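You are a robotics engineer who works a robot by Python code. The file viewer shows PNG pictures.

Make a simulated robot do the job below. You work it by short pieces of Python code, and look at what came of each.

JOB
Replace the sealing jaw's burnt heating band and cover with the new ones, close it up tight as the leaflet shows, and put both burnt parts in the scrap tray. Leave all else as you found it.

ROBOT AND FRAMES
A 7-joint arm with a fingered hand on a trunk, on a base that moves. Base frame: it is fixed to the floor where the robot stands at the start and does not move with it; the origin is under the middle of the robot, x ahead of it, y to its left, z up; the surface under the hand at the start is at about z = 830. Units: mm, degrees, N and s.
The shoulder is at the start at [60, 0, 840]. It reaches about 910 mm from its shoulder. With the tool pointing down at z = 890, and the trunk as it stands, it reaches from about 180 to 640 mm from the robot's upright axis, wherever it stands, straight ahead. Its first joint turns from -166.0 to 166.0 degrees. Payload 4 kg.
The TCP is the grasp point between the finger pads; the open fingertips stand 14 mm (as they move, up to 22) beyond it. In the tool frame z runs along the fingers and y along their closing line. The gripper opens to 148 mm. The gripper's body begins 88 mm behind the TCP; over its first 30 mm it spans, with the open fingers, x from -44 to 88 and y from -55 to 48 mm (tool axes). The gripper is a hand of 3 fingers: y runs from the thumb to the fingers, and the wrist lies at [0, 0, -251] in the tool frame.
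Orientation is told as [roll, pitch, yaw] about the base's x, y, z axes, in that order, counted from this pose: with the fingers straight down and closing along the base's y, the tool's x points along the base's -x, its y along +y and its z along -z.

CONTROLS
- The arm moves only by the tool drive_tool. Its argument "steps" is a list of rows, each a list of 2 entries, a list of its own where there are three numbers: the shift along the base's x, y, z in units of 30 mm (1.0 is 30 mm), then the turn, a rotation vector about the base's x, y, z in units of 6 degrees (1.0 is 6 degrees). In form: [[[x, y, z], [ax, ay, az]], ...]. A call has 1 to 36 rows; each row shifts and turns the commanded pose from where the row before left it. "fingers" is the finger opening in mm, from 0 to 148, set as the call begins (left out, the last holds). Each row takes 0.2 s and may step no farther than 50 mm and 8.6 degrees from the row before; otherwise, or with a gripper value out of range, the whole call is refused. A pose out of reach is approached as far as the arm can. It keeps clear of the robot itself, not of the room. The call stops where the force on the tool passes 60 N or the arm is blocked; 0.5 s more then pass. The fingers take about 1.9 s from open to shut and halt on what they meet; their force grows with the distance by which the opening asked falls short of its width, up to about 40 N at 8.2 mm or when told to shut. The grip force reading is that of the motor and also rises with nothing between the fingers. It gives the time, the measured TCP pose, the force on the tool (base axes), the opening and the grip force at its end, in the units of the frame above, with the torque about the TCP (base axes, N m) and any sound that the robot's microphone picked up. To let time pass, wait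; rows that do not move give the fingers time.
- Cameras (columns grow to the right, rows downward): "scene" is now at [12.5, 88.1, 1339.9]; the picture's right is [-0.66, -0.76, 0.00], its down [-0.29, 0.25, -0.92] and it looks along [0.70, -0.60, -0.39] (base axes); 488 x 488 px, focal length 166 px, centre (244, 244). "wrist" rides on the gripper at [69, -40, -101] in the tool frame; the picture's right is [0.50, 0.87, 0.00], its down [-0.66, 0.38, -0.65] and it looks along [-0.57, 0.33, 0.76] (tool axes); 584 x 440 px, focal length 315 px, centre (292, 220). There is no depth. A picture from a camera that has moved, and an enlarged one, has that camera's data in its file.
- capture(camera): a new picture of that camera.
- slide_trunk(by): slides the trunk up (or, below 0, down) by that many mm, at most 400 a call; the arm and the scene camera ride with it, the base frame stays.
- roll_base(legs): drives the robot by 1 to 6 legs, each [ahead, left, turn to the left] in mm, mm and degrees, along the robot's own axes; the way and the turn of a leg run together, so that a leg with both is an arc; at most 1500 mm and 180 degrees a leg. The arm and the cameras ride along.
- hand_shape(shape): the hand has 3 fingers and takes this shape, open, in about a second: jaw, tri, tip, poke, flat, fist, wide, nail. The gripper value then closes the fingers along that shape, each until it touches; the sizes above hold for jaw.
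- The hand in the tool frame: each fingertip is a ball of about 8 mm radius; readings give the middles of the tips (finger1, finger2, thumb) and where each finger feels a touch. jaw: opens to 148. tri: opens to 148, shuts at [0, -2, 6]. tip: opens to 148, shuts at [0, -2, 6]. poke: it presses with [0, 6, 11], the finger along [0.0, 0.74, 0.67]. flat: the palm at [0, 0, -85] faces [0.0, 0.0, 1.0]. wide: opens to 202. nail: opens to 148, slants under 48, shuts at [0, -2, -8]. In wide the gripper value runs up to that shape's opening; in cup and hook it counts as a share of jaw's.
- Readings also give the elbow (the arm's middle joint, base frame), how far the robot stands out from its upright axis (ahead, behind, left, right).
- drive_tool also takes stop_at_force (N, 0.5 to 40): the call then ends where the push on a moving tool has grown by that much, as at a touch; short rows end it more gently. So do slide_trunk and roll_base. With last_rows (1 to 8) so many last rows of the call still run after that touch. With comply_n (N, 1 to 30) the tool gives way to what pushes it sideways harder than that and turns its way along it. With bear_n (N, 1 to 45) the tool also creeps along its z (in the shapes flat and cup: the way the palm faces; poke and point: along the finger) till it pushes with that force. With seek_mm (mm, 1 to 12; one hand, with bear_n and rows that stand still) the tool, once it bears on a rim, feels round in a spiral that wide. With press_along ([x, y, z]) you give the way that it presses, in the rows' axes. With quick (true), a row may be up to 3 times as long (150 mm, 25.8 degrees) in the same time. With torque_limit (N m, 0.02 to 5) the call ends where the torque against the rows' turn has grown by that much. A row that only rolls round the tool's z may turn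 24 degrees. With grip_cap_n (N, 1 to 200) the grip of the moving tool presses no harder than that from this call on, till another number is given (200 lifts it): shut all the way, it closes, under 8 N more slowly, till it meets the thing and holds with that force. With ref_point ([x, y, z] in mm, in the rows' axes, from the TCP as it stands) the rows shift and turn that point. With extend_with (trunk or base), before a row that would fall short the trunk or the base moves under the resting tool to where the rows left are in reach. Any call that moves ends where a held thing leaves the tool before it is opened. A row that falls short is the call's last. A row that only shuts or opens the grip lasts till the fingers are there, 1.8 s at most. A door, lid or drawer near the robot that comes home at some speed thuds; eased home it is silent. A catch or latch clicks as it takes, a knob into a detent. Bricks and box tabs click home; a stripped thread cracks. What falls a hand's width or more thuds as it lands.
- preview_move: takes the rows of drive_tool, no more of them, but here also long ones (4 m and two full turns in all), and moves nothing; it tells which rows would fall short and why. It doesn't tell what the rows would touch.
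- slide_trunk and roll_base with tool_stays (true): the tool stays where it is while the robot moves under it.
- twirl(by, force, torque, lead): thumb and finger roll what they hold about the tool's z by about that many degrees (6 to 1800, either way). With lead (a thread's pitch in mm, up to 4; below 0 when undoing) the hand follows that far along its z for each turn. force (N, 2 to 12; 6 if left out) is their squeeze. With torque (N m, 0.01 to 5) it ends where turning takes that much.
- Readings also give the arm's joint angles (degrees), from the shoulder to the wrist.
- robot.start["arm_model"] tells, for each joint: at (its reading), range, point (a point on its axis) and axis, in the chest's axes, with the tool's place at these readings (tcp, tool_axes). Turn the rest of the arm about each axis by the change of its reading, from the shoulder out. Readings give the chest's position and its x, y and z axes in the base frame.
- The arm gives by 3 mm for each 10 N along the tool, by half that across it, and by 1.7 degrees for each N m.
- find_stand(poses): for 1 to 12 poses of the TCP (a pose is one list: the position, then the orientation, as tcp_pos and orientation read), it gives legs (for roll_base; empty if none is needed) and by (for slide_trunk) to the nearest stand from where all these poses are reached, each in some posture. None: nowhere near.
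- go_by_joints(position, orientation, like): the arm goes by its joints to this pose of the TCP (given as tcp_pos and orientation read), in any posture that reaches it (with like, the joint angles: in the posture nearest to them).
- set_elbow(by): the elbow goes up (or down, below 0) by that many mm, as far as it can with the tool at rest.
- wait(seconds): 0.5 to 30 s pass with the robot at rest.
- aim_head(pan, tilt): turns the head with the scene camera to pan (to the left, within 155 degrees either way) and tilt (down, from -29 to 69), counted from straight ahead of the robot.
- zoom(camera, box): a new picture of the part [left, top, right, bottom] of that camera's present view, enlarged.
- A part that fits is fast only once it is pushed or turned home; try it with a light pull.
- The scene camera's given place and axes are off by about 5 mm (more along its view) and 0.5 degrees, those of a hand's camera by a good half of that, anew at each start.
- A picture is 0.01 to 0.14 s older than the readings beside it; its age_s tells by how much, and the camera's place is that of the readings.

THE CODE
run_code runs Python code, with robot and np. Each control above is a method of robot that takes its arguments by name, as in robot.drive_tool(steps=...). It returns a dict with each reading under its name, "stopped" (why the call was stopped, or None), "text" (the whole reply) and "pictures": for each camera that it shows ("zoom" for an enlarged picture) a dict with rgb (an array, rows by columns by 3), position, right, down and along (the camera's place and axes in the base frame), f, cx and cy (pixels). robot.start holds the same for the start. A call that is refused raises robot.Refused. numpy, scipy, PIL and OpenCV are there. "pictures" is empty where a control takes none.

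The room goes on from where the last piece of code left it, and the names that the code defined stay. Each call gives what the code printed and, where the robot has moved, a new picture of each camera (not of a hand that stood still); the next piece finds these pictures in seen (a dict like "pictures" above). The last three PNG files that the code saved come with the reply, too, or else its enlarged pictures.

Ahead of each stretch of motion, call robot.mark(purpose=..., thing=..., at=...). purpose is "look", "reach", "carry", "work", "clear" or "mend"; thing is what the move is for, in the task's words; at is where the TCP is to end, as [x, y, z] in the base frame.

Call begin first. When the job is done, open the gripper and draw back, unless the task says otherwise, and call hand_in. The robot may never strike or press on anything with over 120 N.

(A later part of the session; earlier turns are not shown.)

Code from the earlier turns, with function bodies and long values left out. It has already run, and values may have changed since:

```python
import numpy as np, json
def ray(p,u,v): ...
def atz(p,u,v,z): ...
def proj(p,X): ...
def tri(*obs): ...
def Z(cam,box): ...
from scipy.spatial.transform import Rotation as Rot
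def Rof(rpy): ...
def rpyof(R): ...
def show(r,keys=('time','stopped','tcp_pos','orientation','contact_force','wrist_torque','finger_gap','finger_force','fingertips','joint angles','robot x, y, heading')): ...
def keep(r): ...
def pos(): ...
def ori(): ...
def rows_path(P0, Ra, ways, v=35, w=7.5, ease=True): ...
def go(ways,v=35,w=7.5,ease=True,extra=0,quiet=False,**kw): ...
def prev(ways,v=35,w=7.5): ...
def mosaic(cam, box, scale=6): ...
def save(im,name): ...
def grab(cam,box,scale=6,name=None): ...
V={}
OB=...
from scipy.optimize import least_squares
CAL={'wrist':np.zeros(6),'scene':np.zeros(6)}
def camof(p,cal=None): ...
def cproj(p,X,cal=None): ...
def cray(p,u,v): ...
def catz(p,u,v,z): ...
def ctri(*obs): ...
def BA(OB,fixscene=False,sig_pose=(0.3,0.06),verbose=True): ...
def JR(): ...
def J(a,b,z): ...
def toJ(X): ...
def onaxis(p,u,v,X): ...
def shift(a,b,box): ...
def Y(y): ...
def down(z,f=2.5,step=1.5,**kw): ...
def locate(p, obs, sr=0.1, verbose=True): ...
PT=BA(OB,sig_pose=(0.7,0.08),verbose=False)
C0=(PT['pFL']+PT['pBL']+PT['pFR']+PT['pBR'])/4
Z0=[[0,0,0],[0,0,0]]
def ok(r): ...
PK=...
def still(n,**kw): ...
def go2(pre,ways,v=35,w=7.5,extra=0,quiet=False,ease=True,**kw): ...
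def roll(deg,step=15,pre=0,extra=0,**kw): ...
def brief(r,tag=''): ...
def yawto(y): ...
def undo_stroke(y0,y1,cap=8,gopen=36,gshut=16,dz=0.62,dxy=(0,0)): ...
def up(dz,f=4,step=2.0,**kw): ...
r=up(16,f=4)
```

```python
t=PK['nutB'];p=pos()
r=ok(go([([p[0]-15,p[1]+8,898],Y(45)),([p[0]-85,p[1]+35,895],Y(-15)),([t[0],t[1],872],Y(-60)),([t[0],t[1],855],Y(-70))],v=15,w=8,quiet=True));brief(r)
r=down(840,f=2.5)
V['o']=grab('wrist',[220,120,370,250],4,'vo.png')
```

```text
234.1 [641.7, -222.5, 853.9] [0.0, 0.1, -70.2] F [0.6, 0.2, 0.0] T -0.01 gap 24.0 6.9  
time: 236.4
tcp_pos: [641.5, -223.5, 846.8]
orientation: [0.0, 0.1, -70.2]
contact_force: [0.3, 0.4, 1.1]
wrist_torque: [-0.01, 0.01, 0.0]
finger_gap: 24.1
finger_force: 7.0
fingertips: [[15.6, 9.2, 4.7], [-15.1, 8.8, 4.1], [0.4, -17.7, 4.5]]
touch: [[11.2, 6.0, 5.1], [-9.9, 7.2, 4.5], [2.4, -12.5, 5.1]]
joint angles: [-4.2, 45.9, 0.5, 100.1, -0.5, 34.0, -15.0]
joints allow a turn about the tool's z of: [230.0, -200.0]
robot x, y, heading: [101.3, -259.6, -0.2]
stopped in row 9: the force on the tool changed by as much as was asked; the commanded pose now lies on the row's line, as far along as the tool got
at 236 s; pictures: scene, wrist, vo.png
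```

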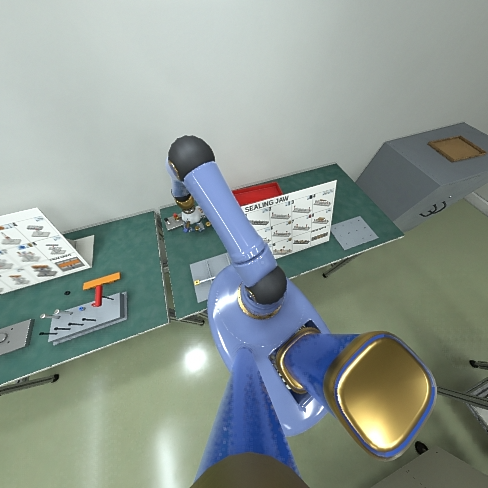

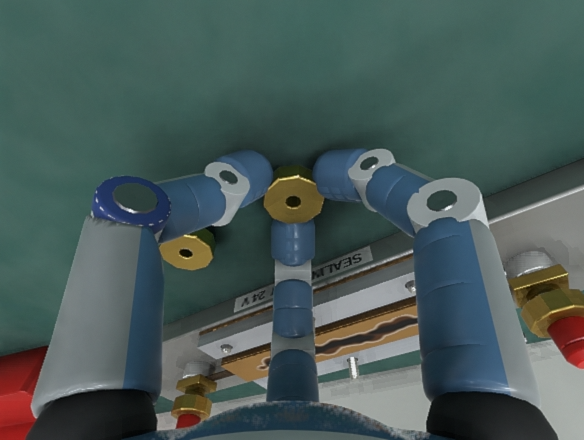

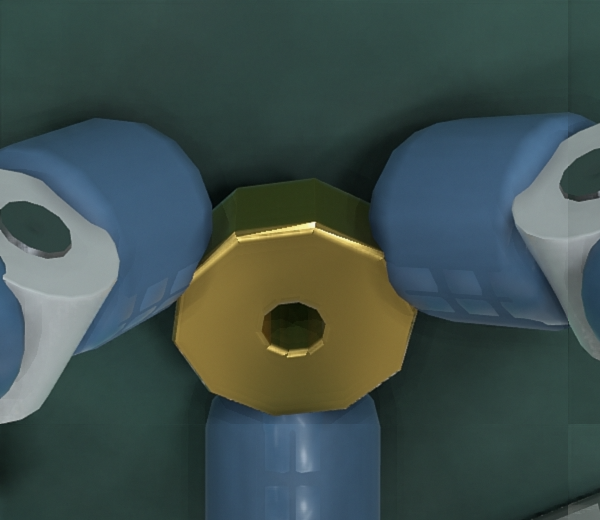

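```python
PK['nutB']=np.r_[pos()[:2],846.8]
p=pos();tn=J(-28,0,925)
robot.mark(purpose='clear',thing='rear thumb nut',at=[p[0],p[1],880])
r=ok(go2(3,[([p[0],p[1],880],Y(-60))],v=15,fingers=42,quiet=True))
robot.mark(purpose='reach',thing='front clamp strip',at=list(J(-28,0,860)))
r=ok(go([([p[0]+25,p[1]-15,915],Y(0)),(tn,Y(81.5))],v=20,w=8.3,quiet=True));brief(r)
r=keep(robot.hand_shape(shape='nail'));show(r)
r=ok(go([(J(-28,0,895),Y(81.5))],v=8,fingers=34,extra=3))
V['p']=grab('wrist',[100,0,480,330],4,'vp.png')
V['sp']=grab('scene',[158,160,240,235],6,'sp.png')
```

```text
243.7 [701.9, -262.3, 924.1] [-0.1, 0.2, 81.1] F [-0.7, 0.3, -0.6] T -0.03 gap 40.4 0.1  
time: 244.6
tcp_pos: [701.9, -262.3, 924.2]
orientation: [-0.1, 0.2, 81.0]
contact_force: [-0.1, 0.1, 0.2]
wrist_torque: [-0.01, -0.01, 0.0]
finger_gap: 140.6
finger_force: 0.1
fingertips: [[69.9, 40.2, 6.5], [-69.6, 39.8, 6.4], [0.3, -80.7, 6.6]]
joint angles: [23.5, 50.5, 36.9, 84.7, -34.0, 56.3, -148.5]
robot x, y, heading: [101.3, -259.6, -0.2]
time: 246.9
tcp_pos: [704.0, -263.8, 895.3]
orientation: [-0.1, 0.3, 81.6]
contact_force: [-0.3, 0.0, -0.4]
mean force: [0.01, -0.09, -0.3]
wrist_torque: [0.0, -0.01, 0.0]
finger_gap: 34.8
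finger_force: 0.1
fingertips: [[22.3, 12.8, -8.1], [-21.0, 11.7, -8.3], [0.6, -29.2, -7.4]]
joint angles: [22.7, 53.5, 35.5, 84.4, -35.7, 53.6, -148.2]
joints allow a turn about the tool's z of: [360.0, -40.0]
robot x, y, heading: [101.3, -259.6, -0.2]
at 247 s; pictures: scene, wrist, vp.png, sp.png
```

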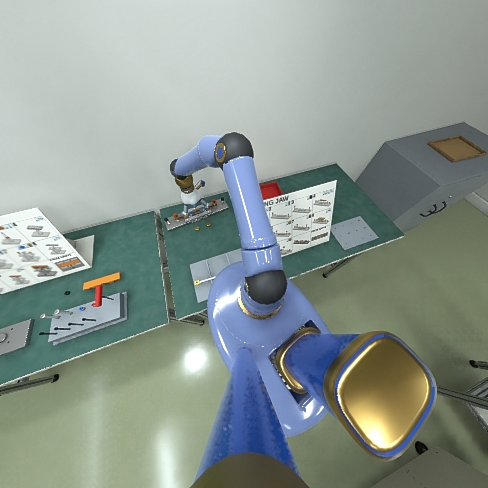

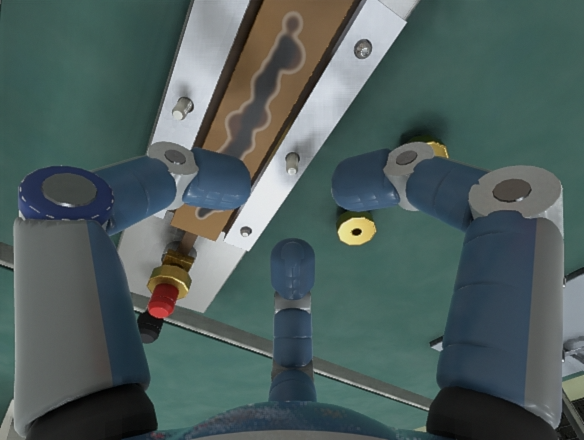

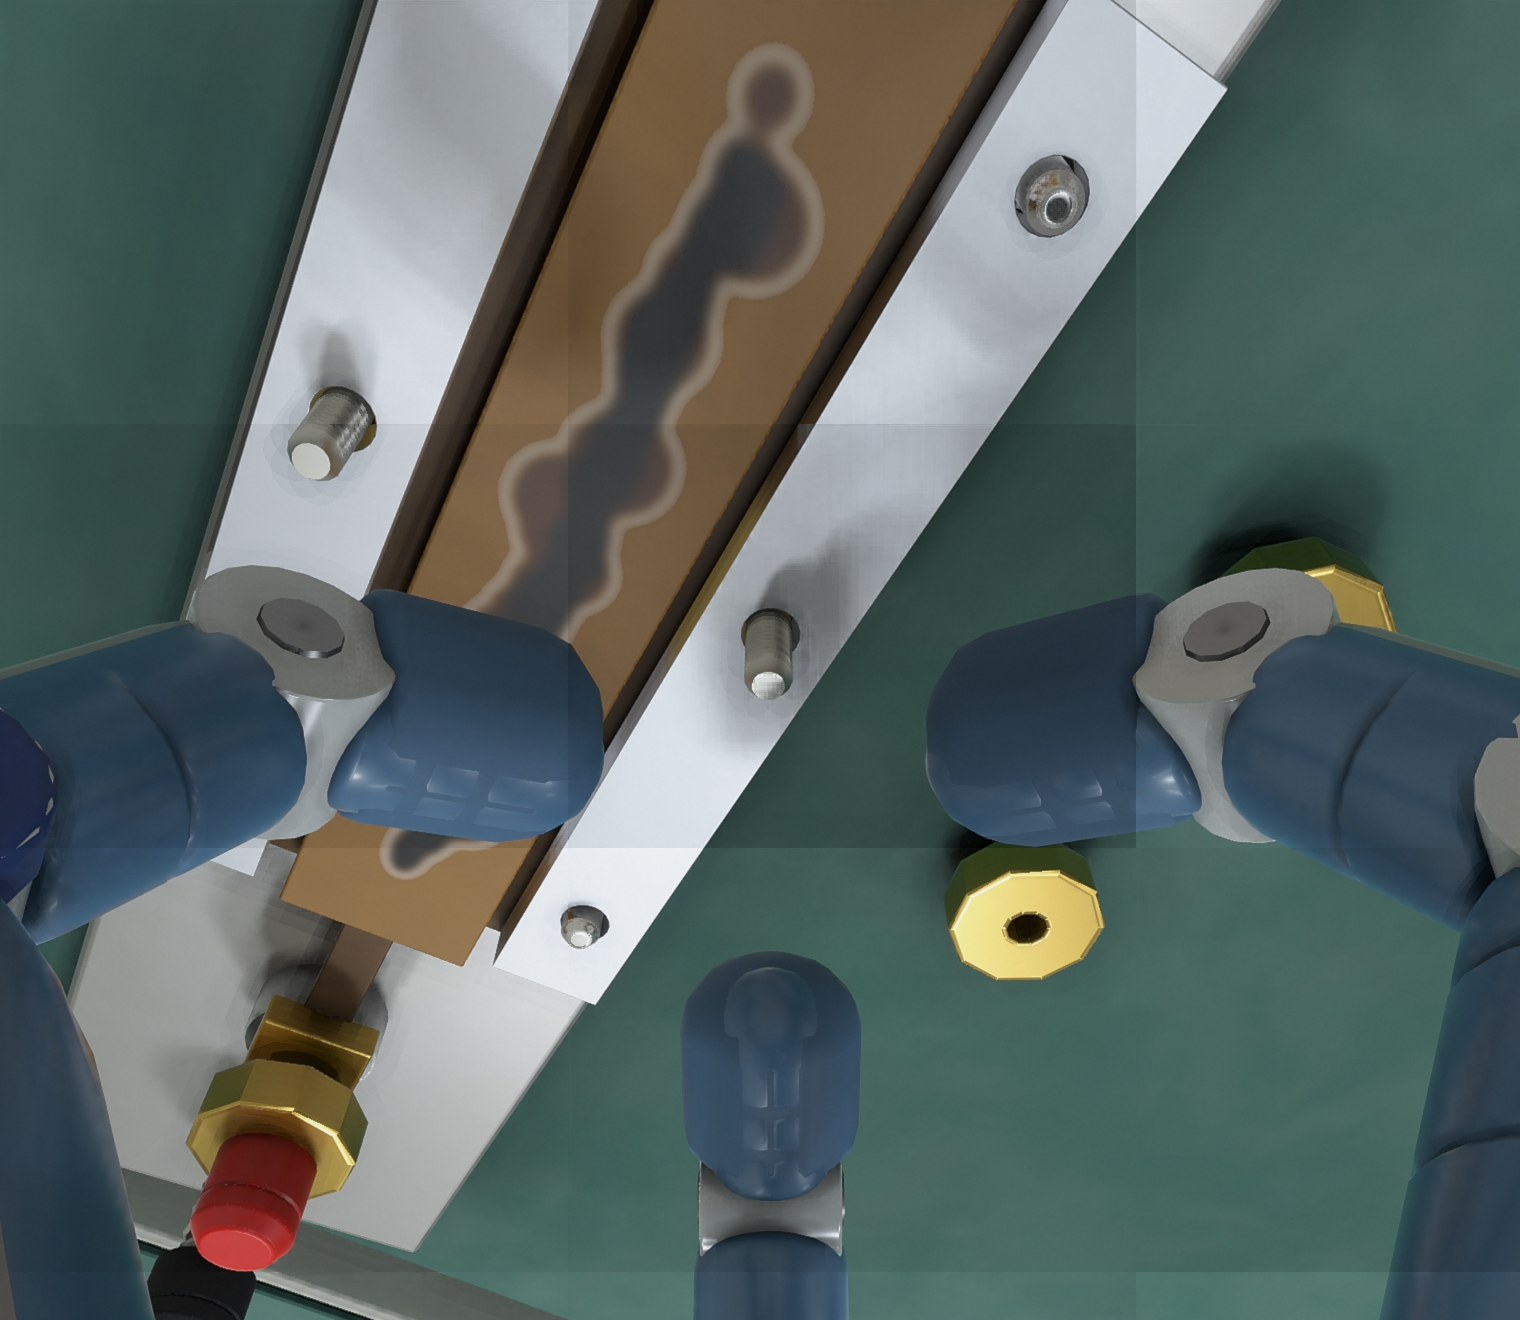

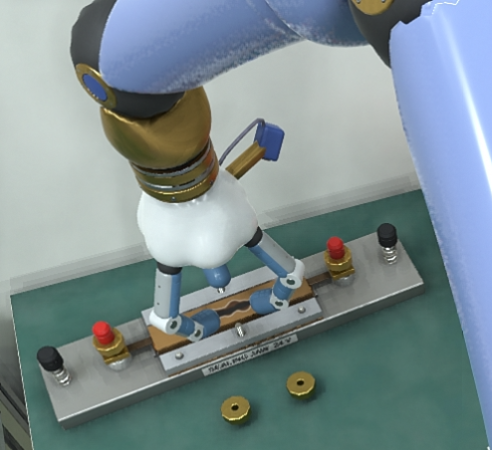

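```python
P_=V['p']
tn=J(-74.5,0,925)
robot.mark(purpose='reach',thing='front clamp strip',at=list(J(-74.5,0,855)))
r=ok(go([(J(-50,0,922),Y(-10)),(tn,Y(-98.5))],v=20,w=8.3,quiet=True,fingers=140));brief(r)
r=keep(robot.hand_shape(shape='wide'));show(r)
r=ok(go([(J(-74.5,0,890),Y(-98.5))],v=10,fingers=186,extra=1))
V['q']=grab('wrist',[150,0,584,400],3,'vq.png')
V['sq']=grab('scene',[158,160,240,245],6,'sq.png')
```

```text
252.0 [656.8, -255.6, 924.1] [0.3, -0.4, -98.3] F [-0.1, 0.4, 0.5] T -0.03 gap 140.7 0.0  
time: 252.9
tcp_pos: [656.7, -255.6, 924.1]
orientation: [0.3, -0.4, -98.2]
contact_force: [-0.2, -0.6, 0.8]
wrist_torque: [0.0, 0.01, 0.0]
finger_gap: 202.0
finger_force: 0.0
fingertips: [[95.6, 54.9, -12.6], [-94.9, 55.3, -11.4], [0.2, -109.3, -14.4]]
joint angles: [-4.4, 38.3, -4.9, 97.0, 3.8, 44.8, 6.1]
robot x, y, heading: [101.3, -259.6, -0.2]
time: 254.4
tcp_pos: [656.6, -257.4, 891.7]
orientation: [-0.2, -0.1, -98.7]
contact_force: [-0.3, -0.2, -0.1]
wrist_torque: [0.0, -0.02, 0.04]
finger_gap: 184.8
finger_force: 0.0
fingertips: [[86.9, 50.8, -6.3], [-88.0, 51.1, -6.6], [0.2, -101.4, -6.9]]
joint angles: [-3.8, 42.4, -4.4, 96.7, 4.4, 41.4, 5.9]
joints allow a turn about the tool's z of: [210.0, -220.0]
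robot x, y, heading: [101.3, -259.6, -0.2]
at 254 s; pictures: scene, wrist, vq.png, sq.png
```

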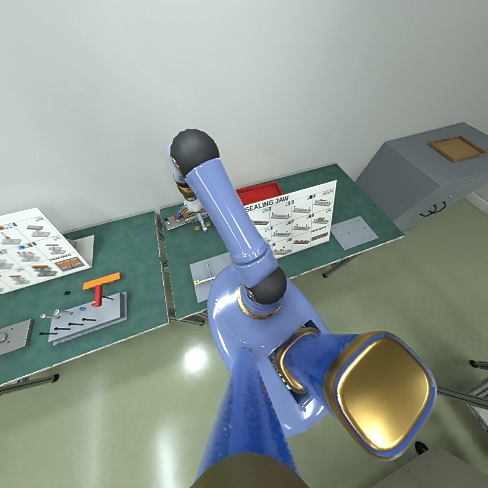

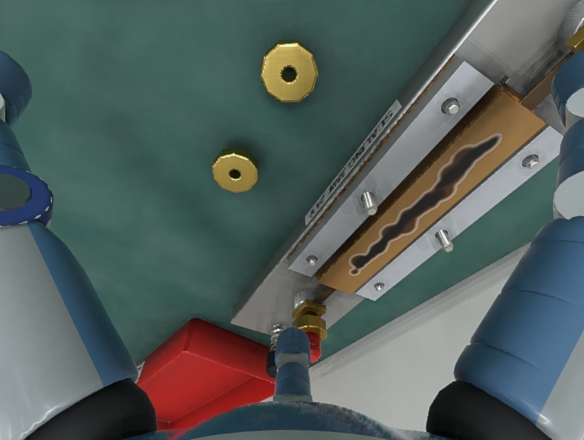

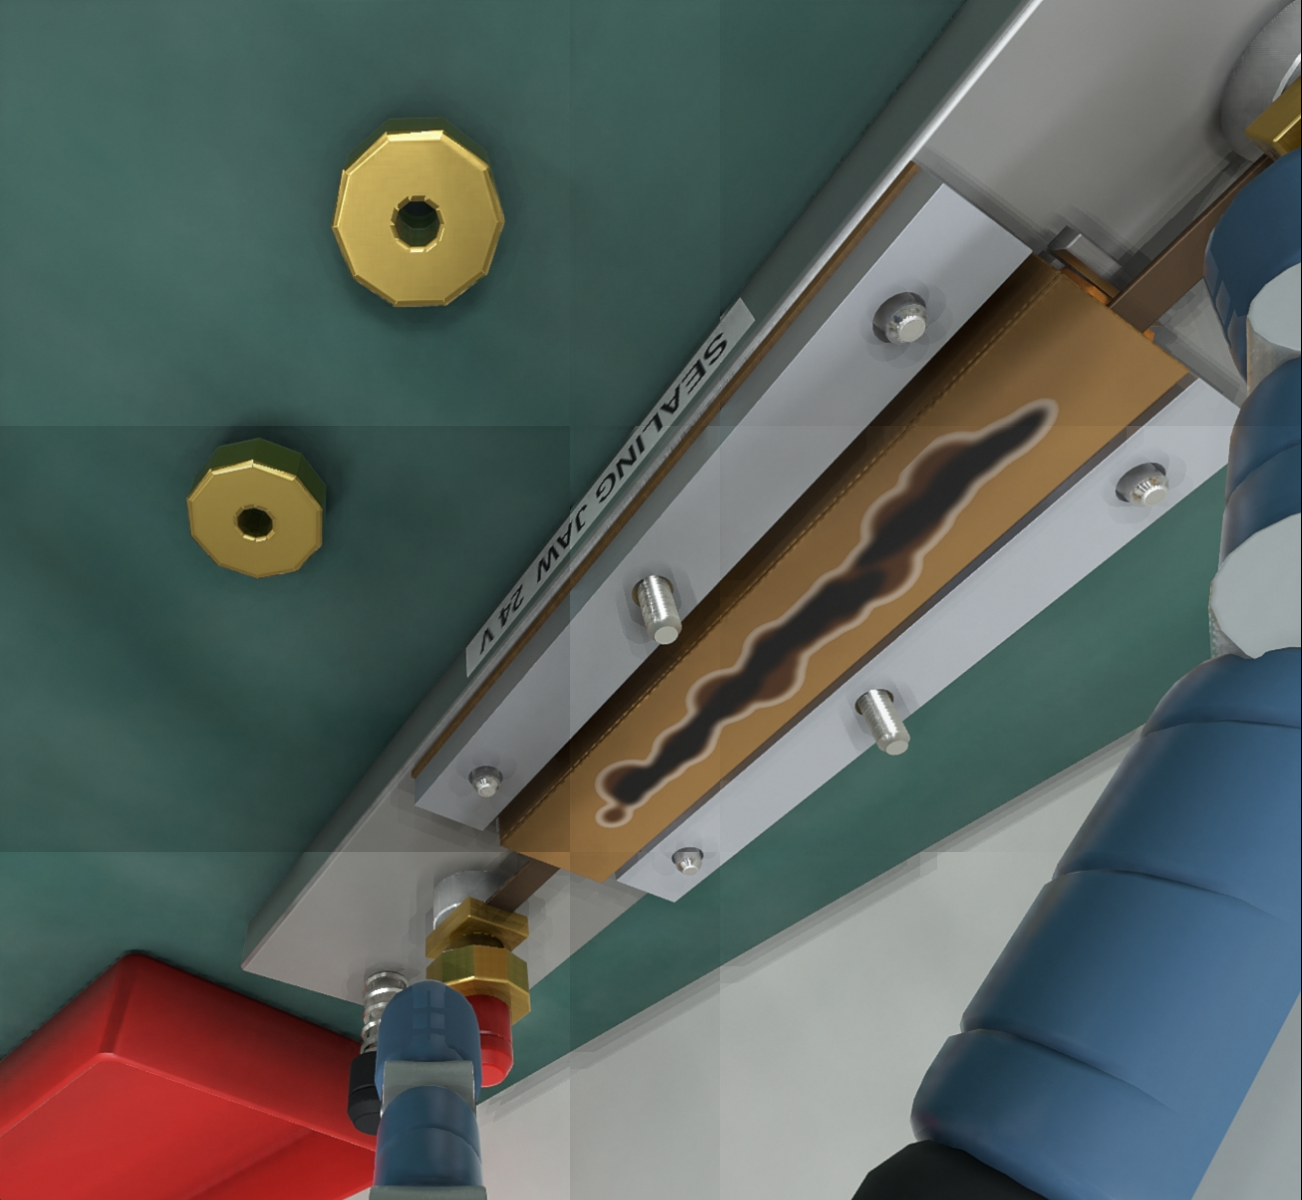

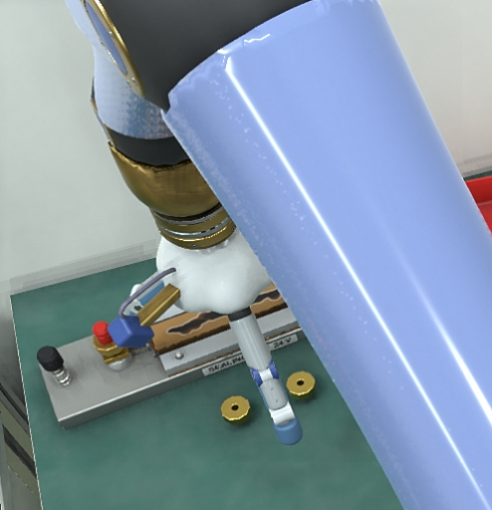

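```python
Q_=V['q']
PT['studF']=J(-27.8,-0.3,867.8);PT['studB']=J(28.1,-0.2,867.8)
def locate(p,obs,sr=(0.1,0.1,0.3),verbose=True,st=1.2):
    sr=np.array(sr,float)*np.ones(3)
    def mk(x):
        Rr=Rot.from_rotvec(np.radians(x[3:])).as_matrix();q=dict(p)
        q['position']=p['tcp']+Rr@(np.array(p['position'])-p['tcp'])+x[:3]
        for k in('right','down','along'): q[k]=Rr@np.array(p[k])
        return q
    def res(x):
        q=mk(x);return np.r_[np.concatenate([(cproj(q,X)-[u,v])/1.5 for X,u,v in obs]),x[:3]/st,x[3:]/sr]
    s=least_squares(res,np.zeros(6));q=mk(s.x);q['dt']=s.x[:3];q['dr']=s.x[3:]
    q['TCP']=p['tcp']+s.x[:3];q['R']=Rot.from_rotvec(np.radians(s.x[3:])).as_matrix()@Rof(p['ori'])
    if verbose: print('shift',s.x.round(2).tolist(),'res',(res(s.x)[:-6]*1.5).round(1).tolist(),'\n true tcp (jaw)',toJ(q['TCP']),'rpy',rpyof(q['R']))
    return q
def loc(p,**obs): return locate(p,[(PT[k],)+uv for k,uv in obs.items()])
obs=dict(pFL=(910,329),pFR=(486,787),pBL=(1152,494),pBR=(690,867),sFLo=(945,184),sFLi=(1031,251),sFRo=(415,804),sBR=(675,902))
for k,uv in obs.items(): OB[k].append((Q_,)+uv)
Qq=loc(Q_,studF=(666,635),studB=(897,746),**obs)
print('tips',[toJ(Qq['TCP']+Qq['R']@t) for t in Q_['tips']])
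print('strip corner down',onaxis(Qq,917,167,PT['sFLo']),onaxis(Qq,912,163,PT['sFLo']))
print('parked',catz(Qq,416,224,846.3),catz(Qq,255,521,846.3),PK['nutB'],PK['nutF'])
```

```text
shift [-1.11, 1.68, -0.1, -0.0, -0.03, 0.02] res [0.6, -0.9, -2.1, 0.0, -0.5, 1.2, 1.7, 1.5, -0.6, 2.6, 1.5, 1.7, -0.6, -6.7, 0.2, 3.1, 1.4, -1.1, -0.9, -1.0] 
 true tcp (jaw) [-76.1   0.  891.6] rpy [ -0.2  -0.1 -98.7]
tips [array([-25.1,  86.8, 897.6]), array([-25.2, -88.1, 898.2]), array([-177.5,    0.5,  898.8])]
strip corner down [ 704.7 -188.4  846.3] [ 704.7 -188.3  844.3]
parked [ 640.4 -221.7  846.3] [ 630.9 -281.5  846.3] [ 641.5 -223.5  846.8] [ 632.8 -283.6  846.2]
at 254 s; pictures: none, as the robot has not moved
```

```python
def dJ(a,b,z=0): return JR()@np.array([a,b,z],float)
r=ok(go([(pos()+dJ(1.6,0.4,-12),Y(-98.5)),(pos()+dJ(1.6,0.4,853.5-891.6),Y(-98.5))],v=6,stop_at_force=4))
V['r']=grab('wrist',[230,30,584,380],3,'vr.png')
```

```text
time: 256.6
tcp_pos: [659.2, -255.0, 852.4]
orientation: [-0.2, 0.4, -98.8]
contact_force: [0.2, -0.2, -0.1]
wrist_torque: [0.03, 0.01, 0.02]
finger_gap: 184.7
finger_force: 0.0
fingertips: [[86.9, 50.8, -6.3], [-88.0, 51.1, -6.6], [0.2, -101.4, -6.9]]
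joint angles: [-3.2, 47.0, -3.7, 96.4, 5.0, 36.9, 5.3]
joints allow a turn about the tool's z of: [210.0, -220.0]
robot x, y, heading: [101.3, -259.6, -0.2]
at 257 s; pictures: scene, wrist, vr.png
```

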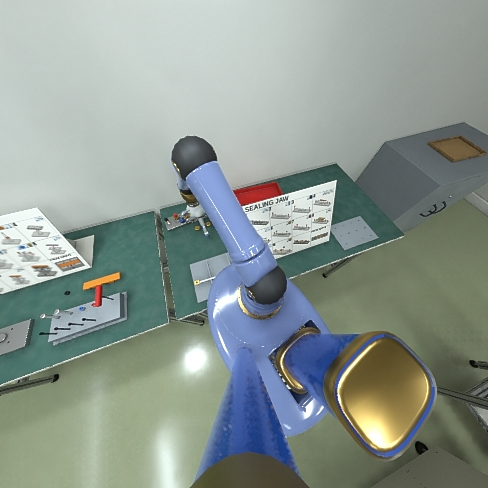

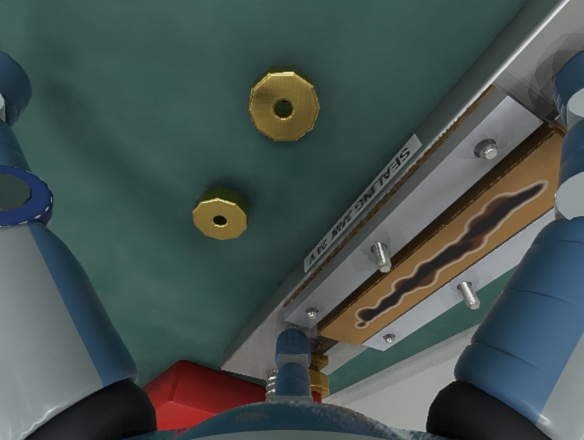

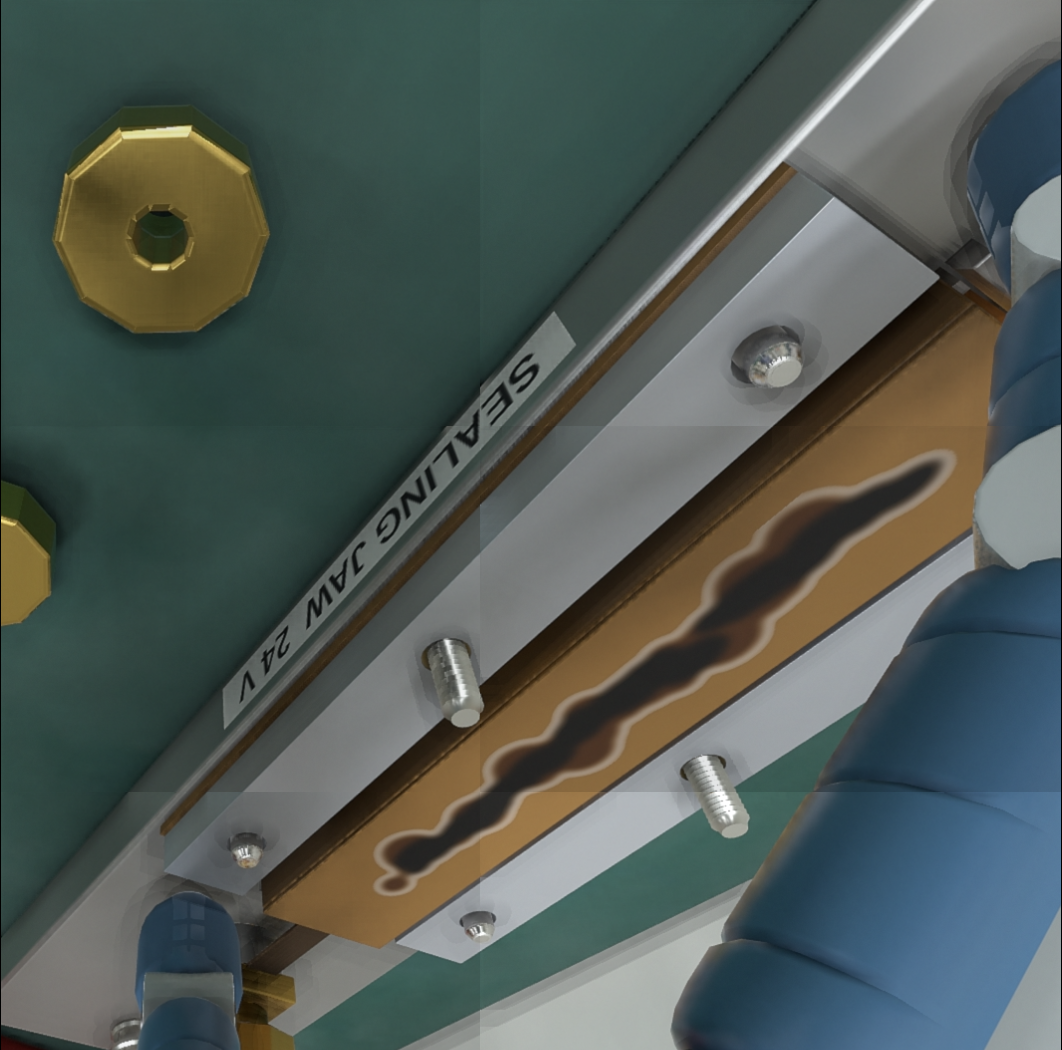

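```python
R_=V['r']
obs=dict(pFL=(783,372),pFR=(248,862),pBR=(483,936),sFLo=(834,197),sFLi=(939,274),sFRo=(165,869),sBR=(463,963))
for k,uv in obs.items(): OB[k].append((R_,)+uv)
Rq=loc(R_,studF=(465,718),studB=(734,830),**obs)
print('tips',[toJ(Rq['TCP']+Rq['R']@t) for t in R_['tips']])
print('strip bottom',onaxis(Rq,796,173,PT['sFLo']),onaxis(Rq,785,163,PT['sFLo']))
robot.mark(purpose='work',thing='front clamp strip',at=list(pos()))
r=still(5,fingers=162,grip_cap_n=7);show(r)
V['s']=grab('wrist',[230,30,584,380],3,'vs.png')
```

```text
shift [-0.79, 1.08, -0.56, -0.03, -0.03, -0.1] res [1.3, -0.4, -0.8, -0.6, -1.9, 1.9, 1.0, -1.5, 0.8, 1.9, 1.0, -8.1, -0.8, 6.6, 1.2, 0.7, -1.3, 0.2] 
 true tcp (jaw) [-73.5   2.2 851.8] rpy [ -0.2   0.4 -98.9]
tips [array([-22.2,  88.8, 858.6]), array([-23. , -86.1, 857.7]), array([-174.9,    3. ,  859. ])]
strip bottom [ 704.7 -188.4  847.4] [ 704.7 -188.2  844.5]
time: 262.5
tcp_pos: [661.0, -256.3, 853.5]
orientation: [0.1, 0.2, -98.6]
contact_force: [3.6, -1.3, 2.6]
mean force: [2.72, -0.87, 1.82]
wrist_torque: [-0.06, -0.07, -0.04]
finger_gap: 168.9
finger_force: 7.1
fingertips: [[80.4, 44.3, -0.4], [-80.6, 44.4, 0.1], [0.1, -85.2, 1.1]]
touch: [[74.5, 44.6, -3.2], [-74.9, 44.0, -2.0], -]
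joint angles: [-3.3, 46.8, -3.8, 96.4, 4.9, 36.8, 5.5]
joints allow a turn about the tool's z of: [210.0, -220.0]
robot x, y, heading: [101.3, -259.6, -0.2]
at 263 s; pictures: scene, wrist, vs.png
```

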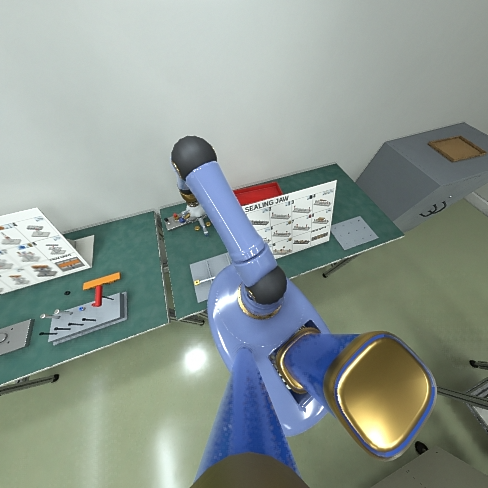

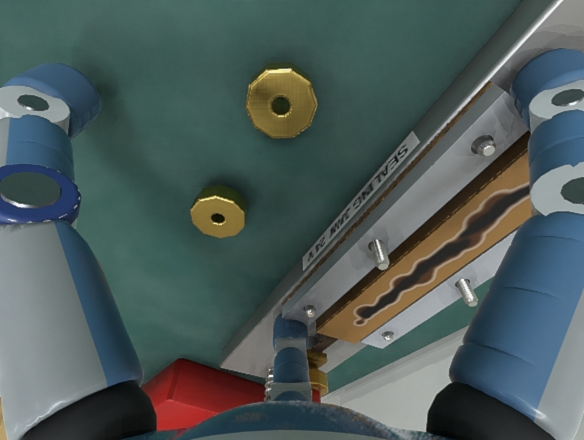

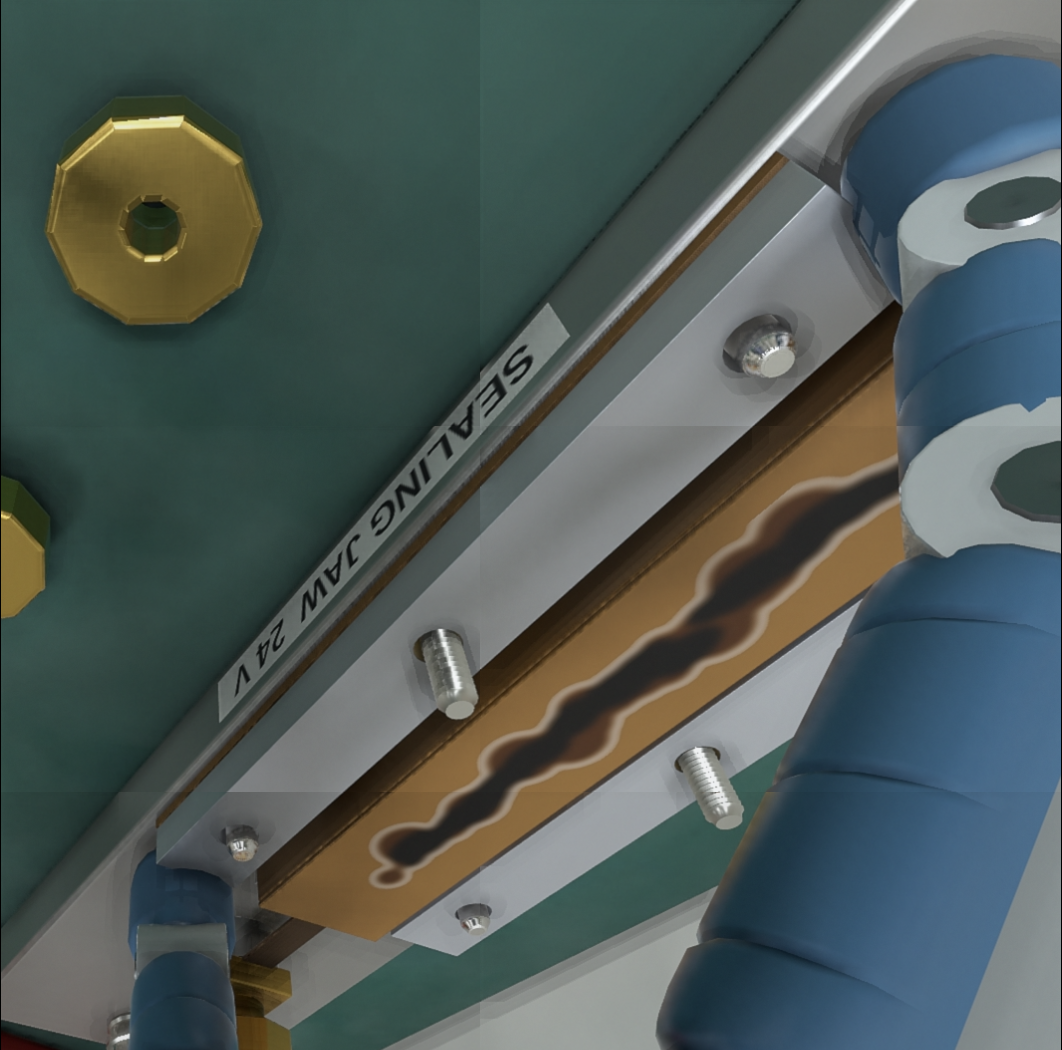

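```python
robot.mark(purpose='carry',thing='front clamp strip',at=list(J(-150-46,0,838)))
rows=[[[0.5/30,-0.15/30,1/30],[0,0,0]]]+[[[0,0,2/30],[0,0,0]]]*6+[[[0,0,3/30],[0,0,0]]]*5
r=keep(robot.drive_tool(steps=rows,stop_at_force=6));show(r)
V['t']=grab('wrist',[230,30,584,380],3,'vt.png')
```

```text
time: 265.9
tcp_pos: [658.2, -255.4, 879.2]
orientation: [-0.2, 0.2, -98.7]
contact_force: [-0.3, 0.2, -0.1]
wrist_torque: [0.01, 0.04, 0.03]
finger_gap: 167.4
finger_force: 7.2
fingertips: [[79.8, 42.7, 0.1], [-80.3, 42.9, 1.5], [0.1, -85.2, 1.1]]
touch: [[74.2, 43.0, -1.0], [-74.1, 42.7, 0.1], -]
joint angles: [-3.5, 43.8, -4.0, 96.5, 4.8, 40.1, 5.7]
joints allow a turn about the tool's z of: [210.0, -220.0]
robot x, y, heading: [101.3, -259.6, -0.2]
at 266 s; pictures: scene, wrist, vt.png
```

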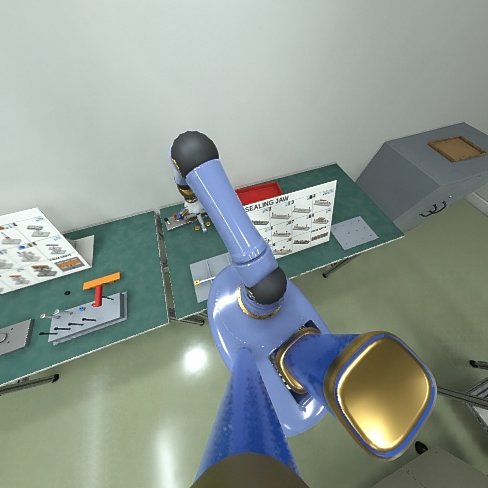

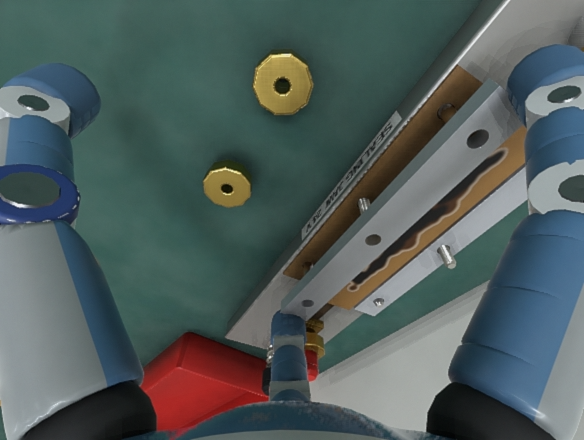

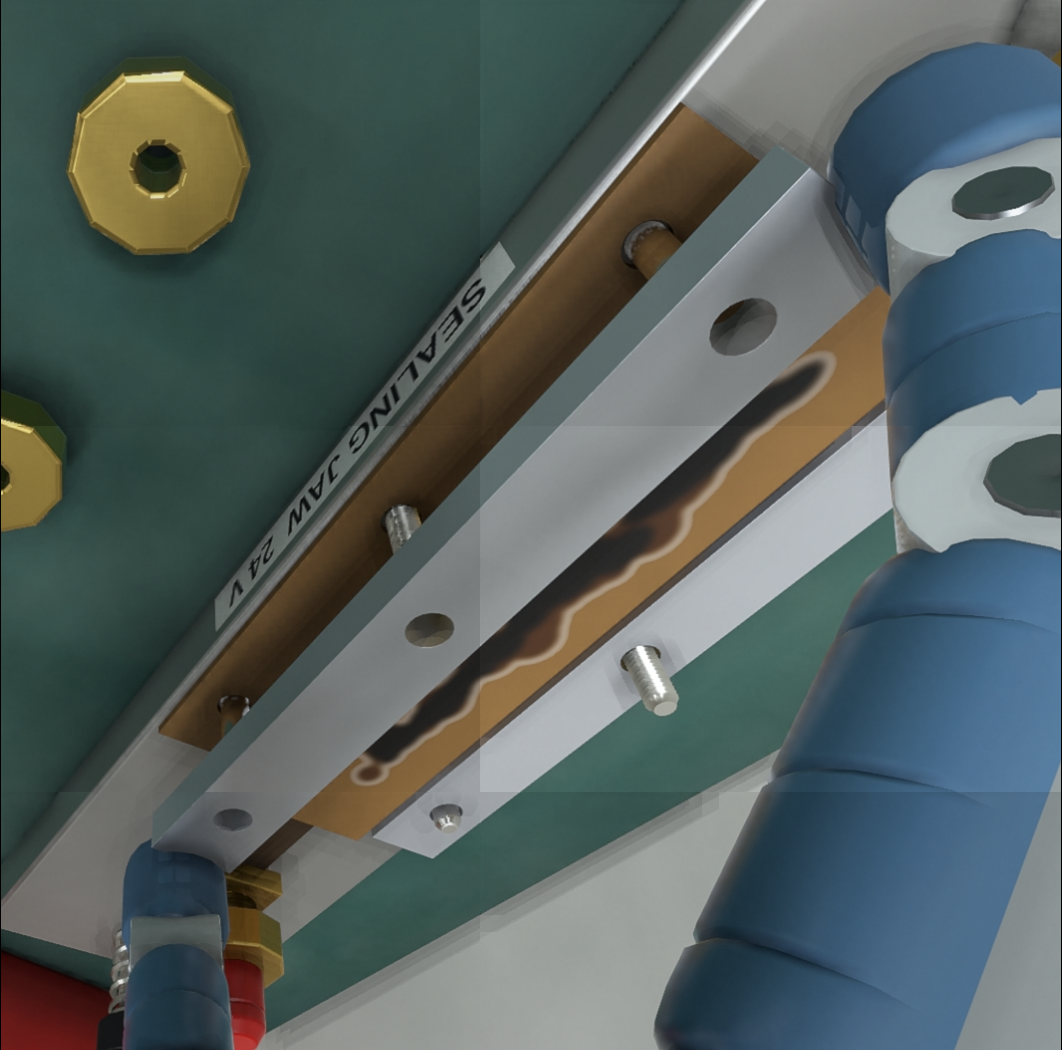

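```python
r=ok(go([(J(-100,0,881),Y(-98.5)),(J(-160,0,872),Y(-98.5)),(J(-168,0,858),Y(-98.5)),(J(-168,0,846),Y(-98.5))],v=14,quiet=True));brief(r)
r=down(830,f=2.5)
V['u']=grab('wrist',[230,30,584,380],3,'vu.png')
```

```text
268.4 [566.1, -242.1, 846.1] [0.2, 0.2, -98.2] F [-0.4, 0.0, -1.2] T 0.01 gap 167.3 6.4  
time: 270.4
tcp_pos: [564.0, -241.3, 839.5]
orientation: [-0.2, 0.1, -98.2]
contact_force: [0.0, 0.0, 0.6]
wrist_torque: [0.02, 0.11, -0.01]
finger_gap: 167.4
finger_force: 6.8
fingertips: [[79.8, 42.7, 0.1], [-80.3, 42.9, 1.5], [0.1, -85.2, 1.1]]
touch: [[73.5, 42.9, -0.8], [-74.1, 41.9, 0.0], [-0.4, -87.5, 8.9]]
joint angles: [-5.3, 39.4, -3.1, 117.8, 5.2, 23.1, 6.3]
joints allow a turn about the tool's z of: [220.0, -240.0]
robot x, y, heading: [101.3, -259.6, -0.2]
stopped in row 7: the force on the tool changed by as much as was asked; the commanded pose now lies on the row's line, as far along as the tool got
at 270 s; pictures: scene, wrist, vu.png
```

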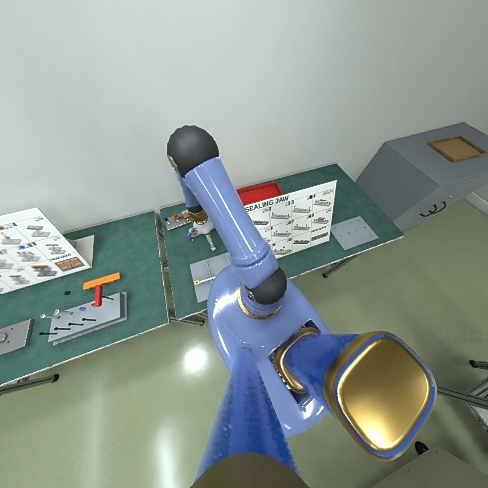

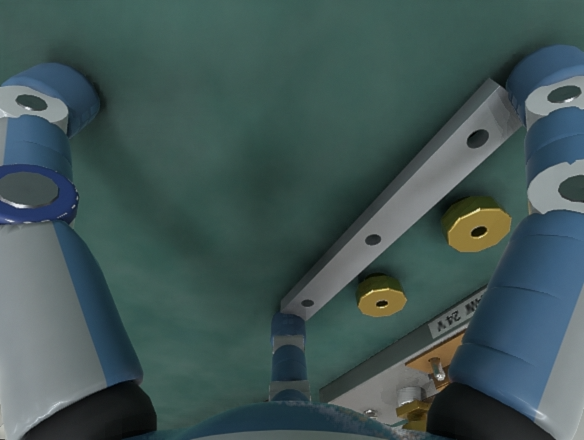

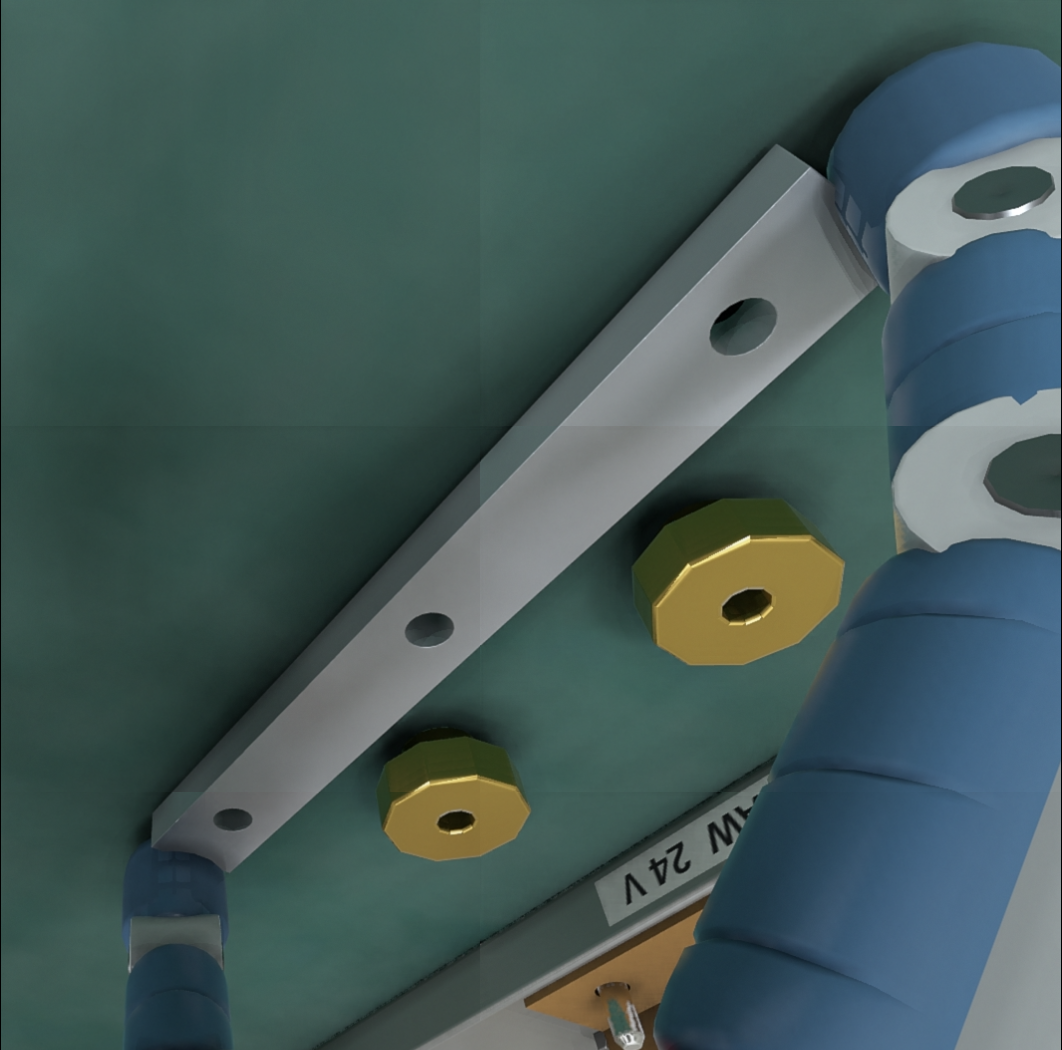

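```python
p=pos()
robot.mark(purpose='clear',thing='front clamp strip',at=[p[0],p[1],870])
r=ok(go2(3,[(p+[0,0,30],Y(-98.5))],v=14,fingers=186,quiet=True));brief(r)
V['v']=grab('wrist',[230,30,584,380],3)
robot.mark(purpose='reach',thing='rear clamp strip',at=list(J(-17,0,853)))
r=ok(go([(J(-120,0,900),Y(-98.5)),(J(-30,0,900),Y(-98.5)),(J(-17,0,885),Y(-98.5)),(J(-17,0,868),Y(-98.5))],v=18))
V['w']=grab('wrist',[130,0,584,380],3,'vw.png');save(V['v']['rgb'],'vv.png')
```

```text
272.8 [565.7, -241.9, 870.3] [0.3, 0.1, -98.7] F [-0.1, -0.2, -0.7] T -0.03 gap 187.4 0.0  
time: 275.7
tcp_pos: [713.5, -264.7, 866.2]
orientation: [-0.2, -0.3, -98.1]
contact_force: [0.5, 0.0, 0.3]
wrist_torque: [0.0, 0.01, 0.0]
finger_gap: 187.4
finger_force: 0.1
fingertips: [[87.2, 51.7, -7.1], [-88.0, 50.3, -6.7], [-0.3, -101.1, -6.3]]
joint angles: [-2.3, 52.5, -4.1, 81.0, 4.1, 46.9, 5.2]
joints allow a turn about the tool's z of: [200.0, -210.0]
robot x, y, heading: [101.3, -259.6, -0.2]
at 276 s; pictures: scene, wrist, vw.png, vv.png
```

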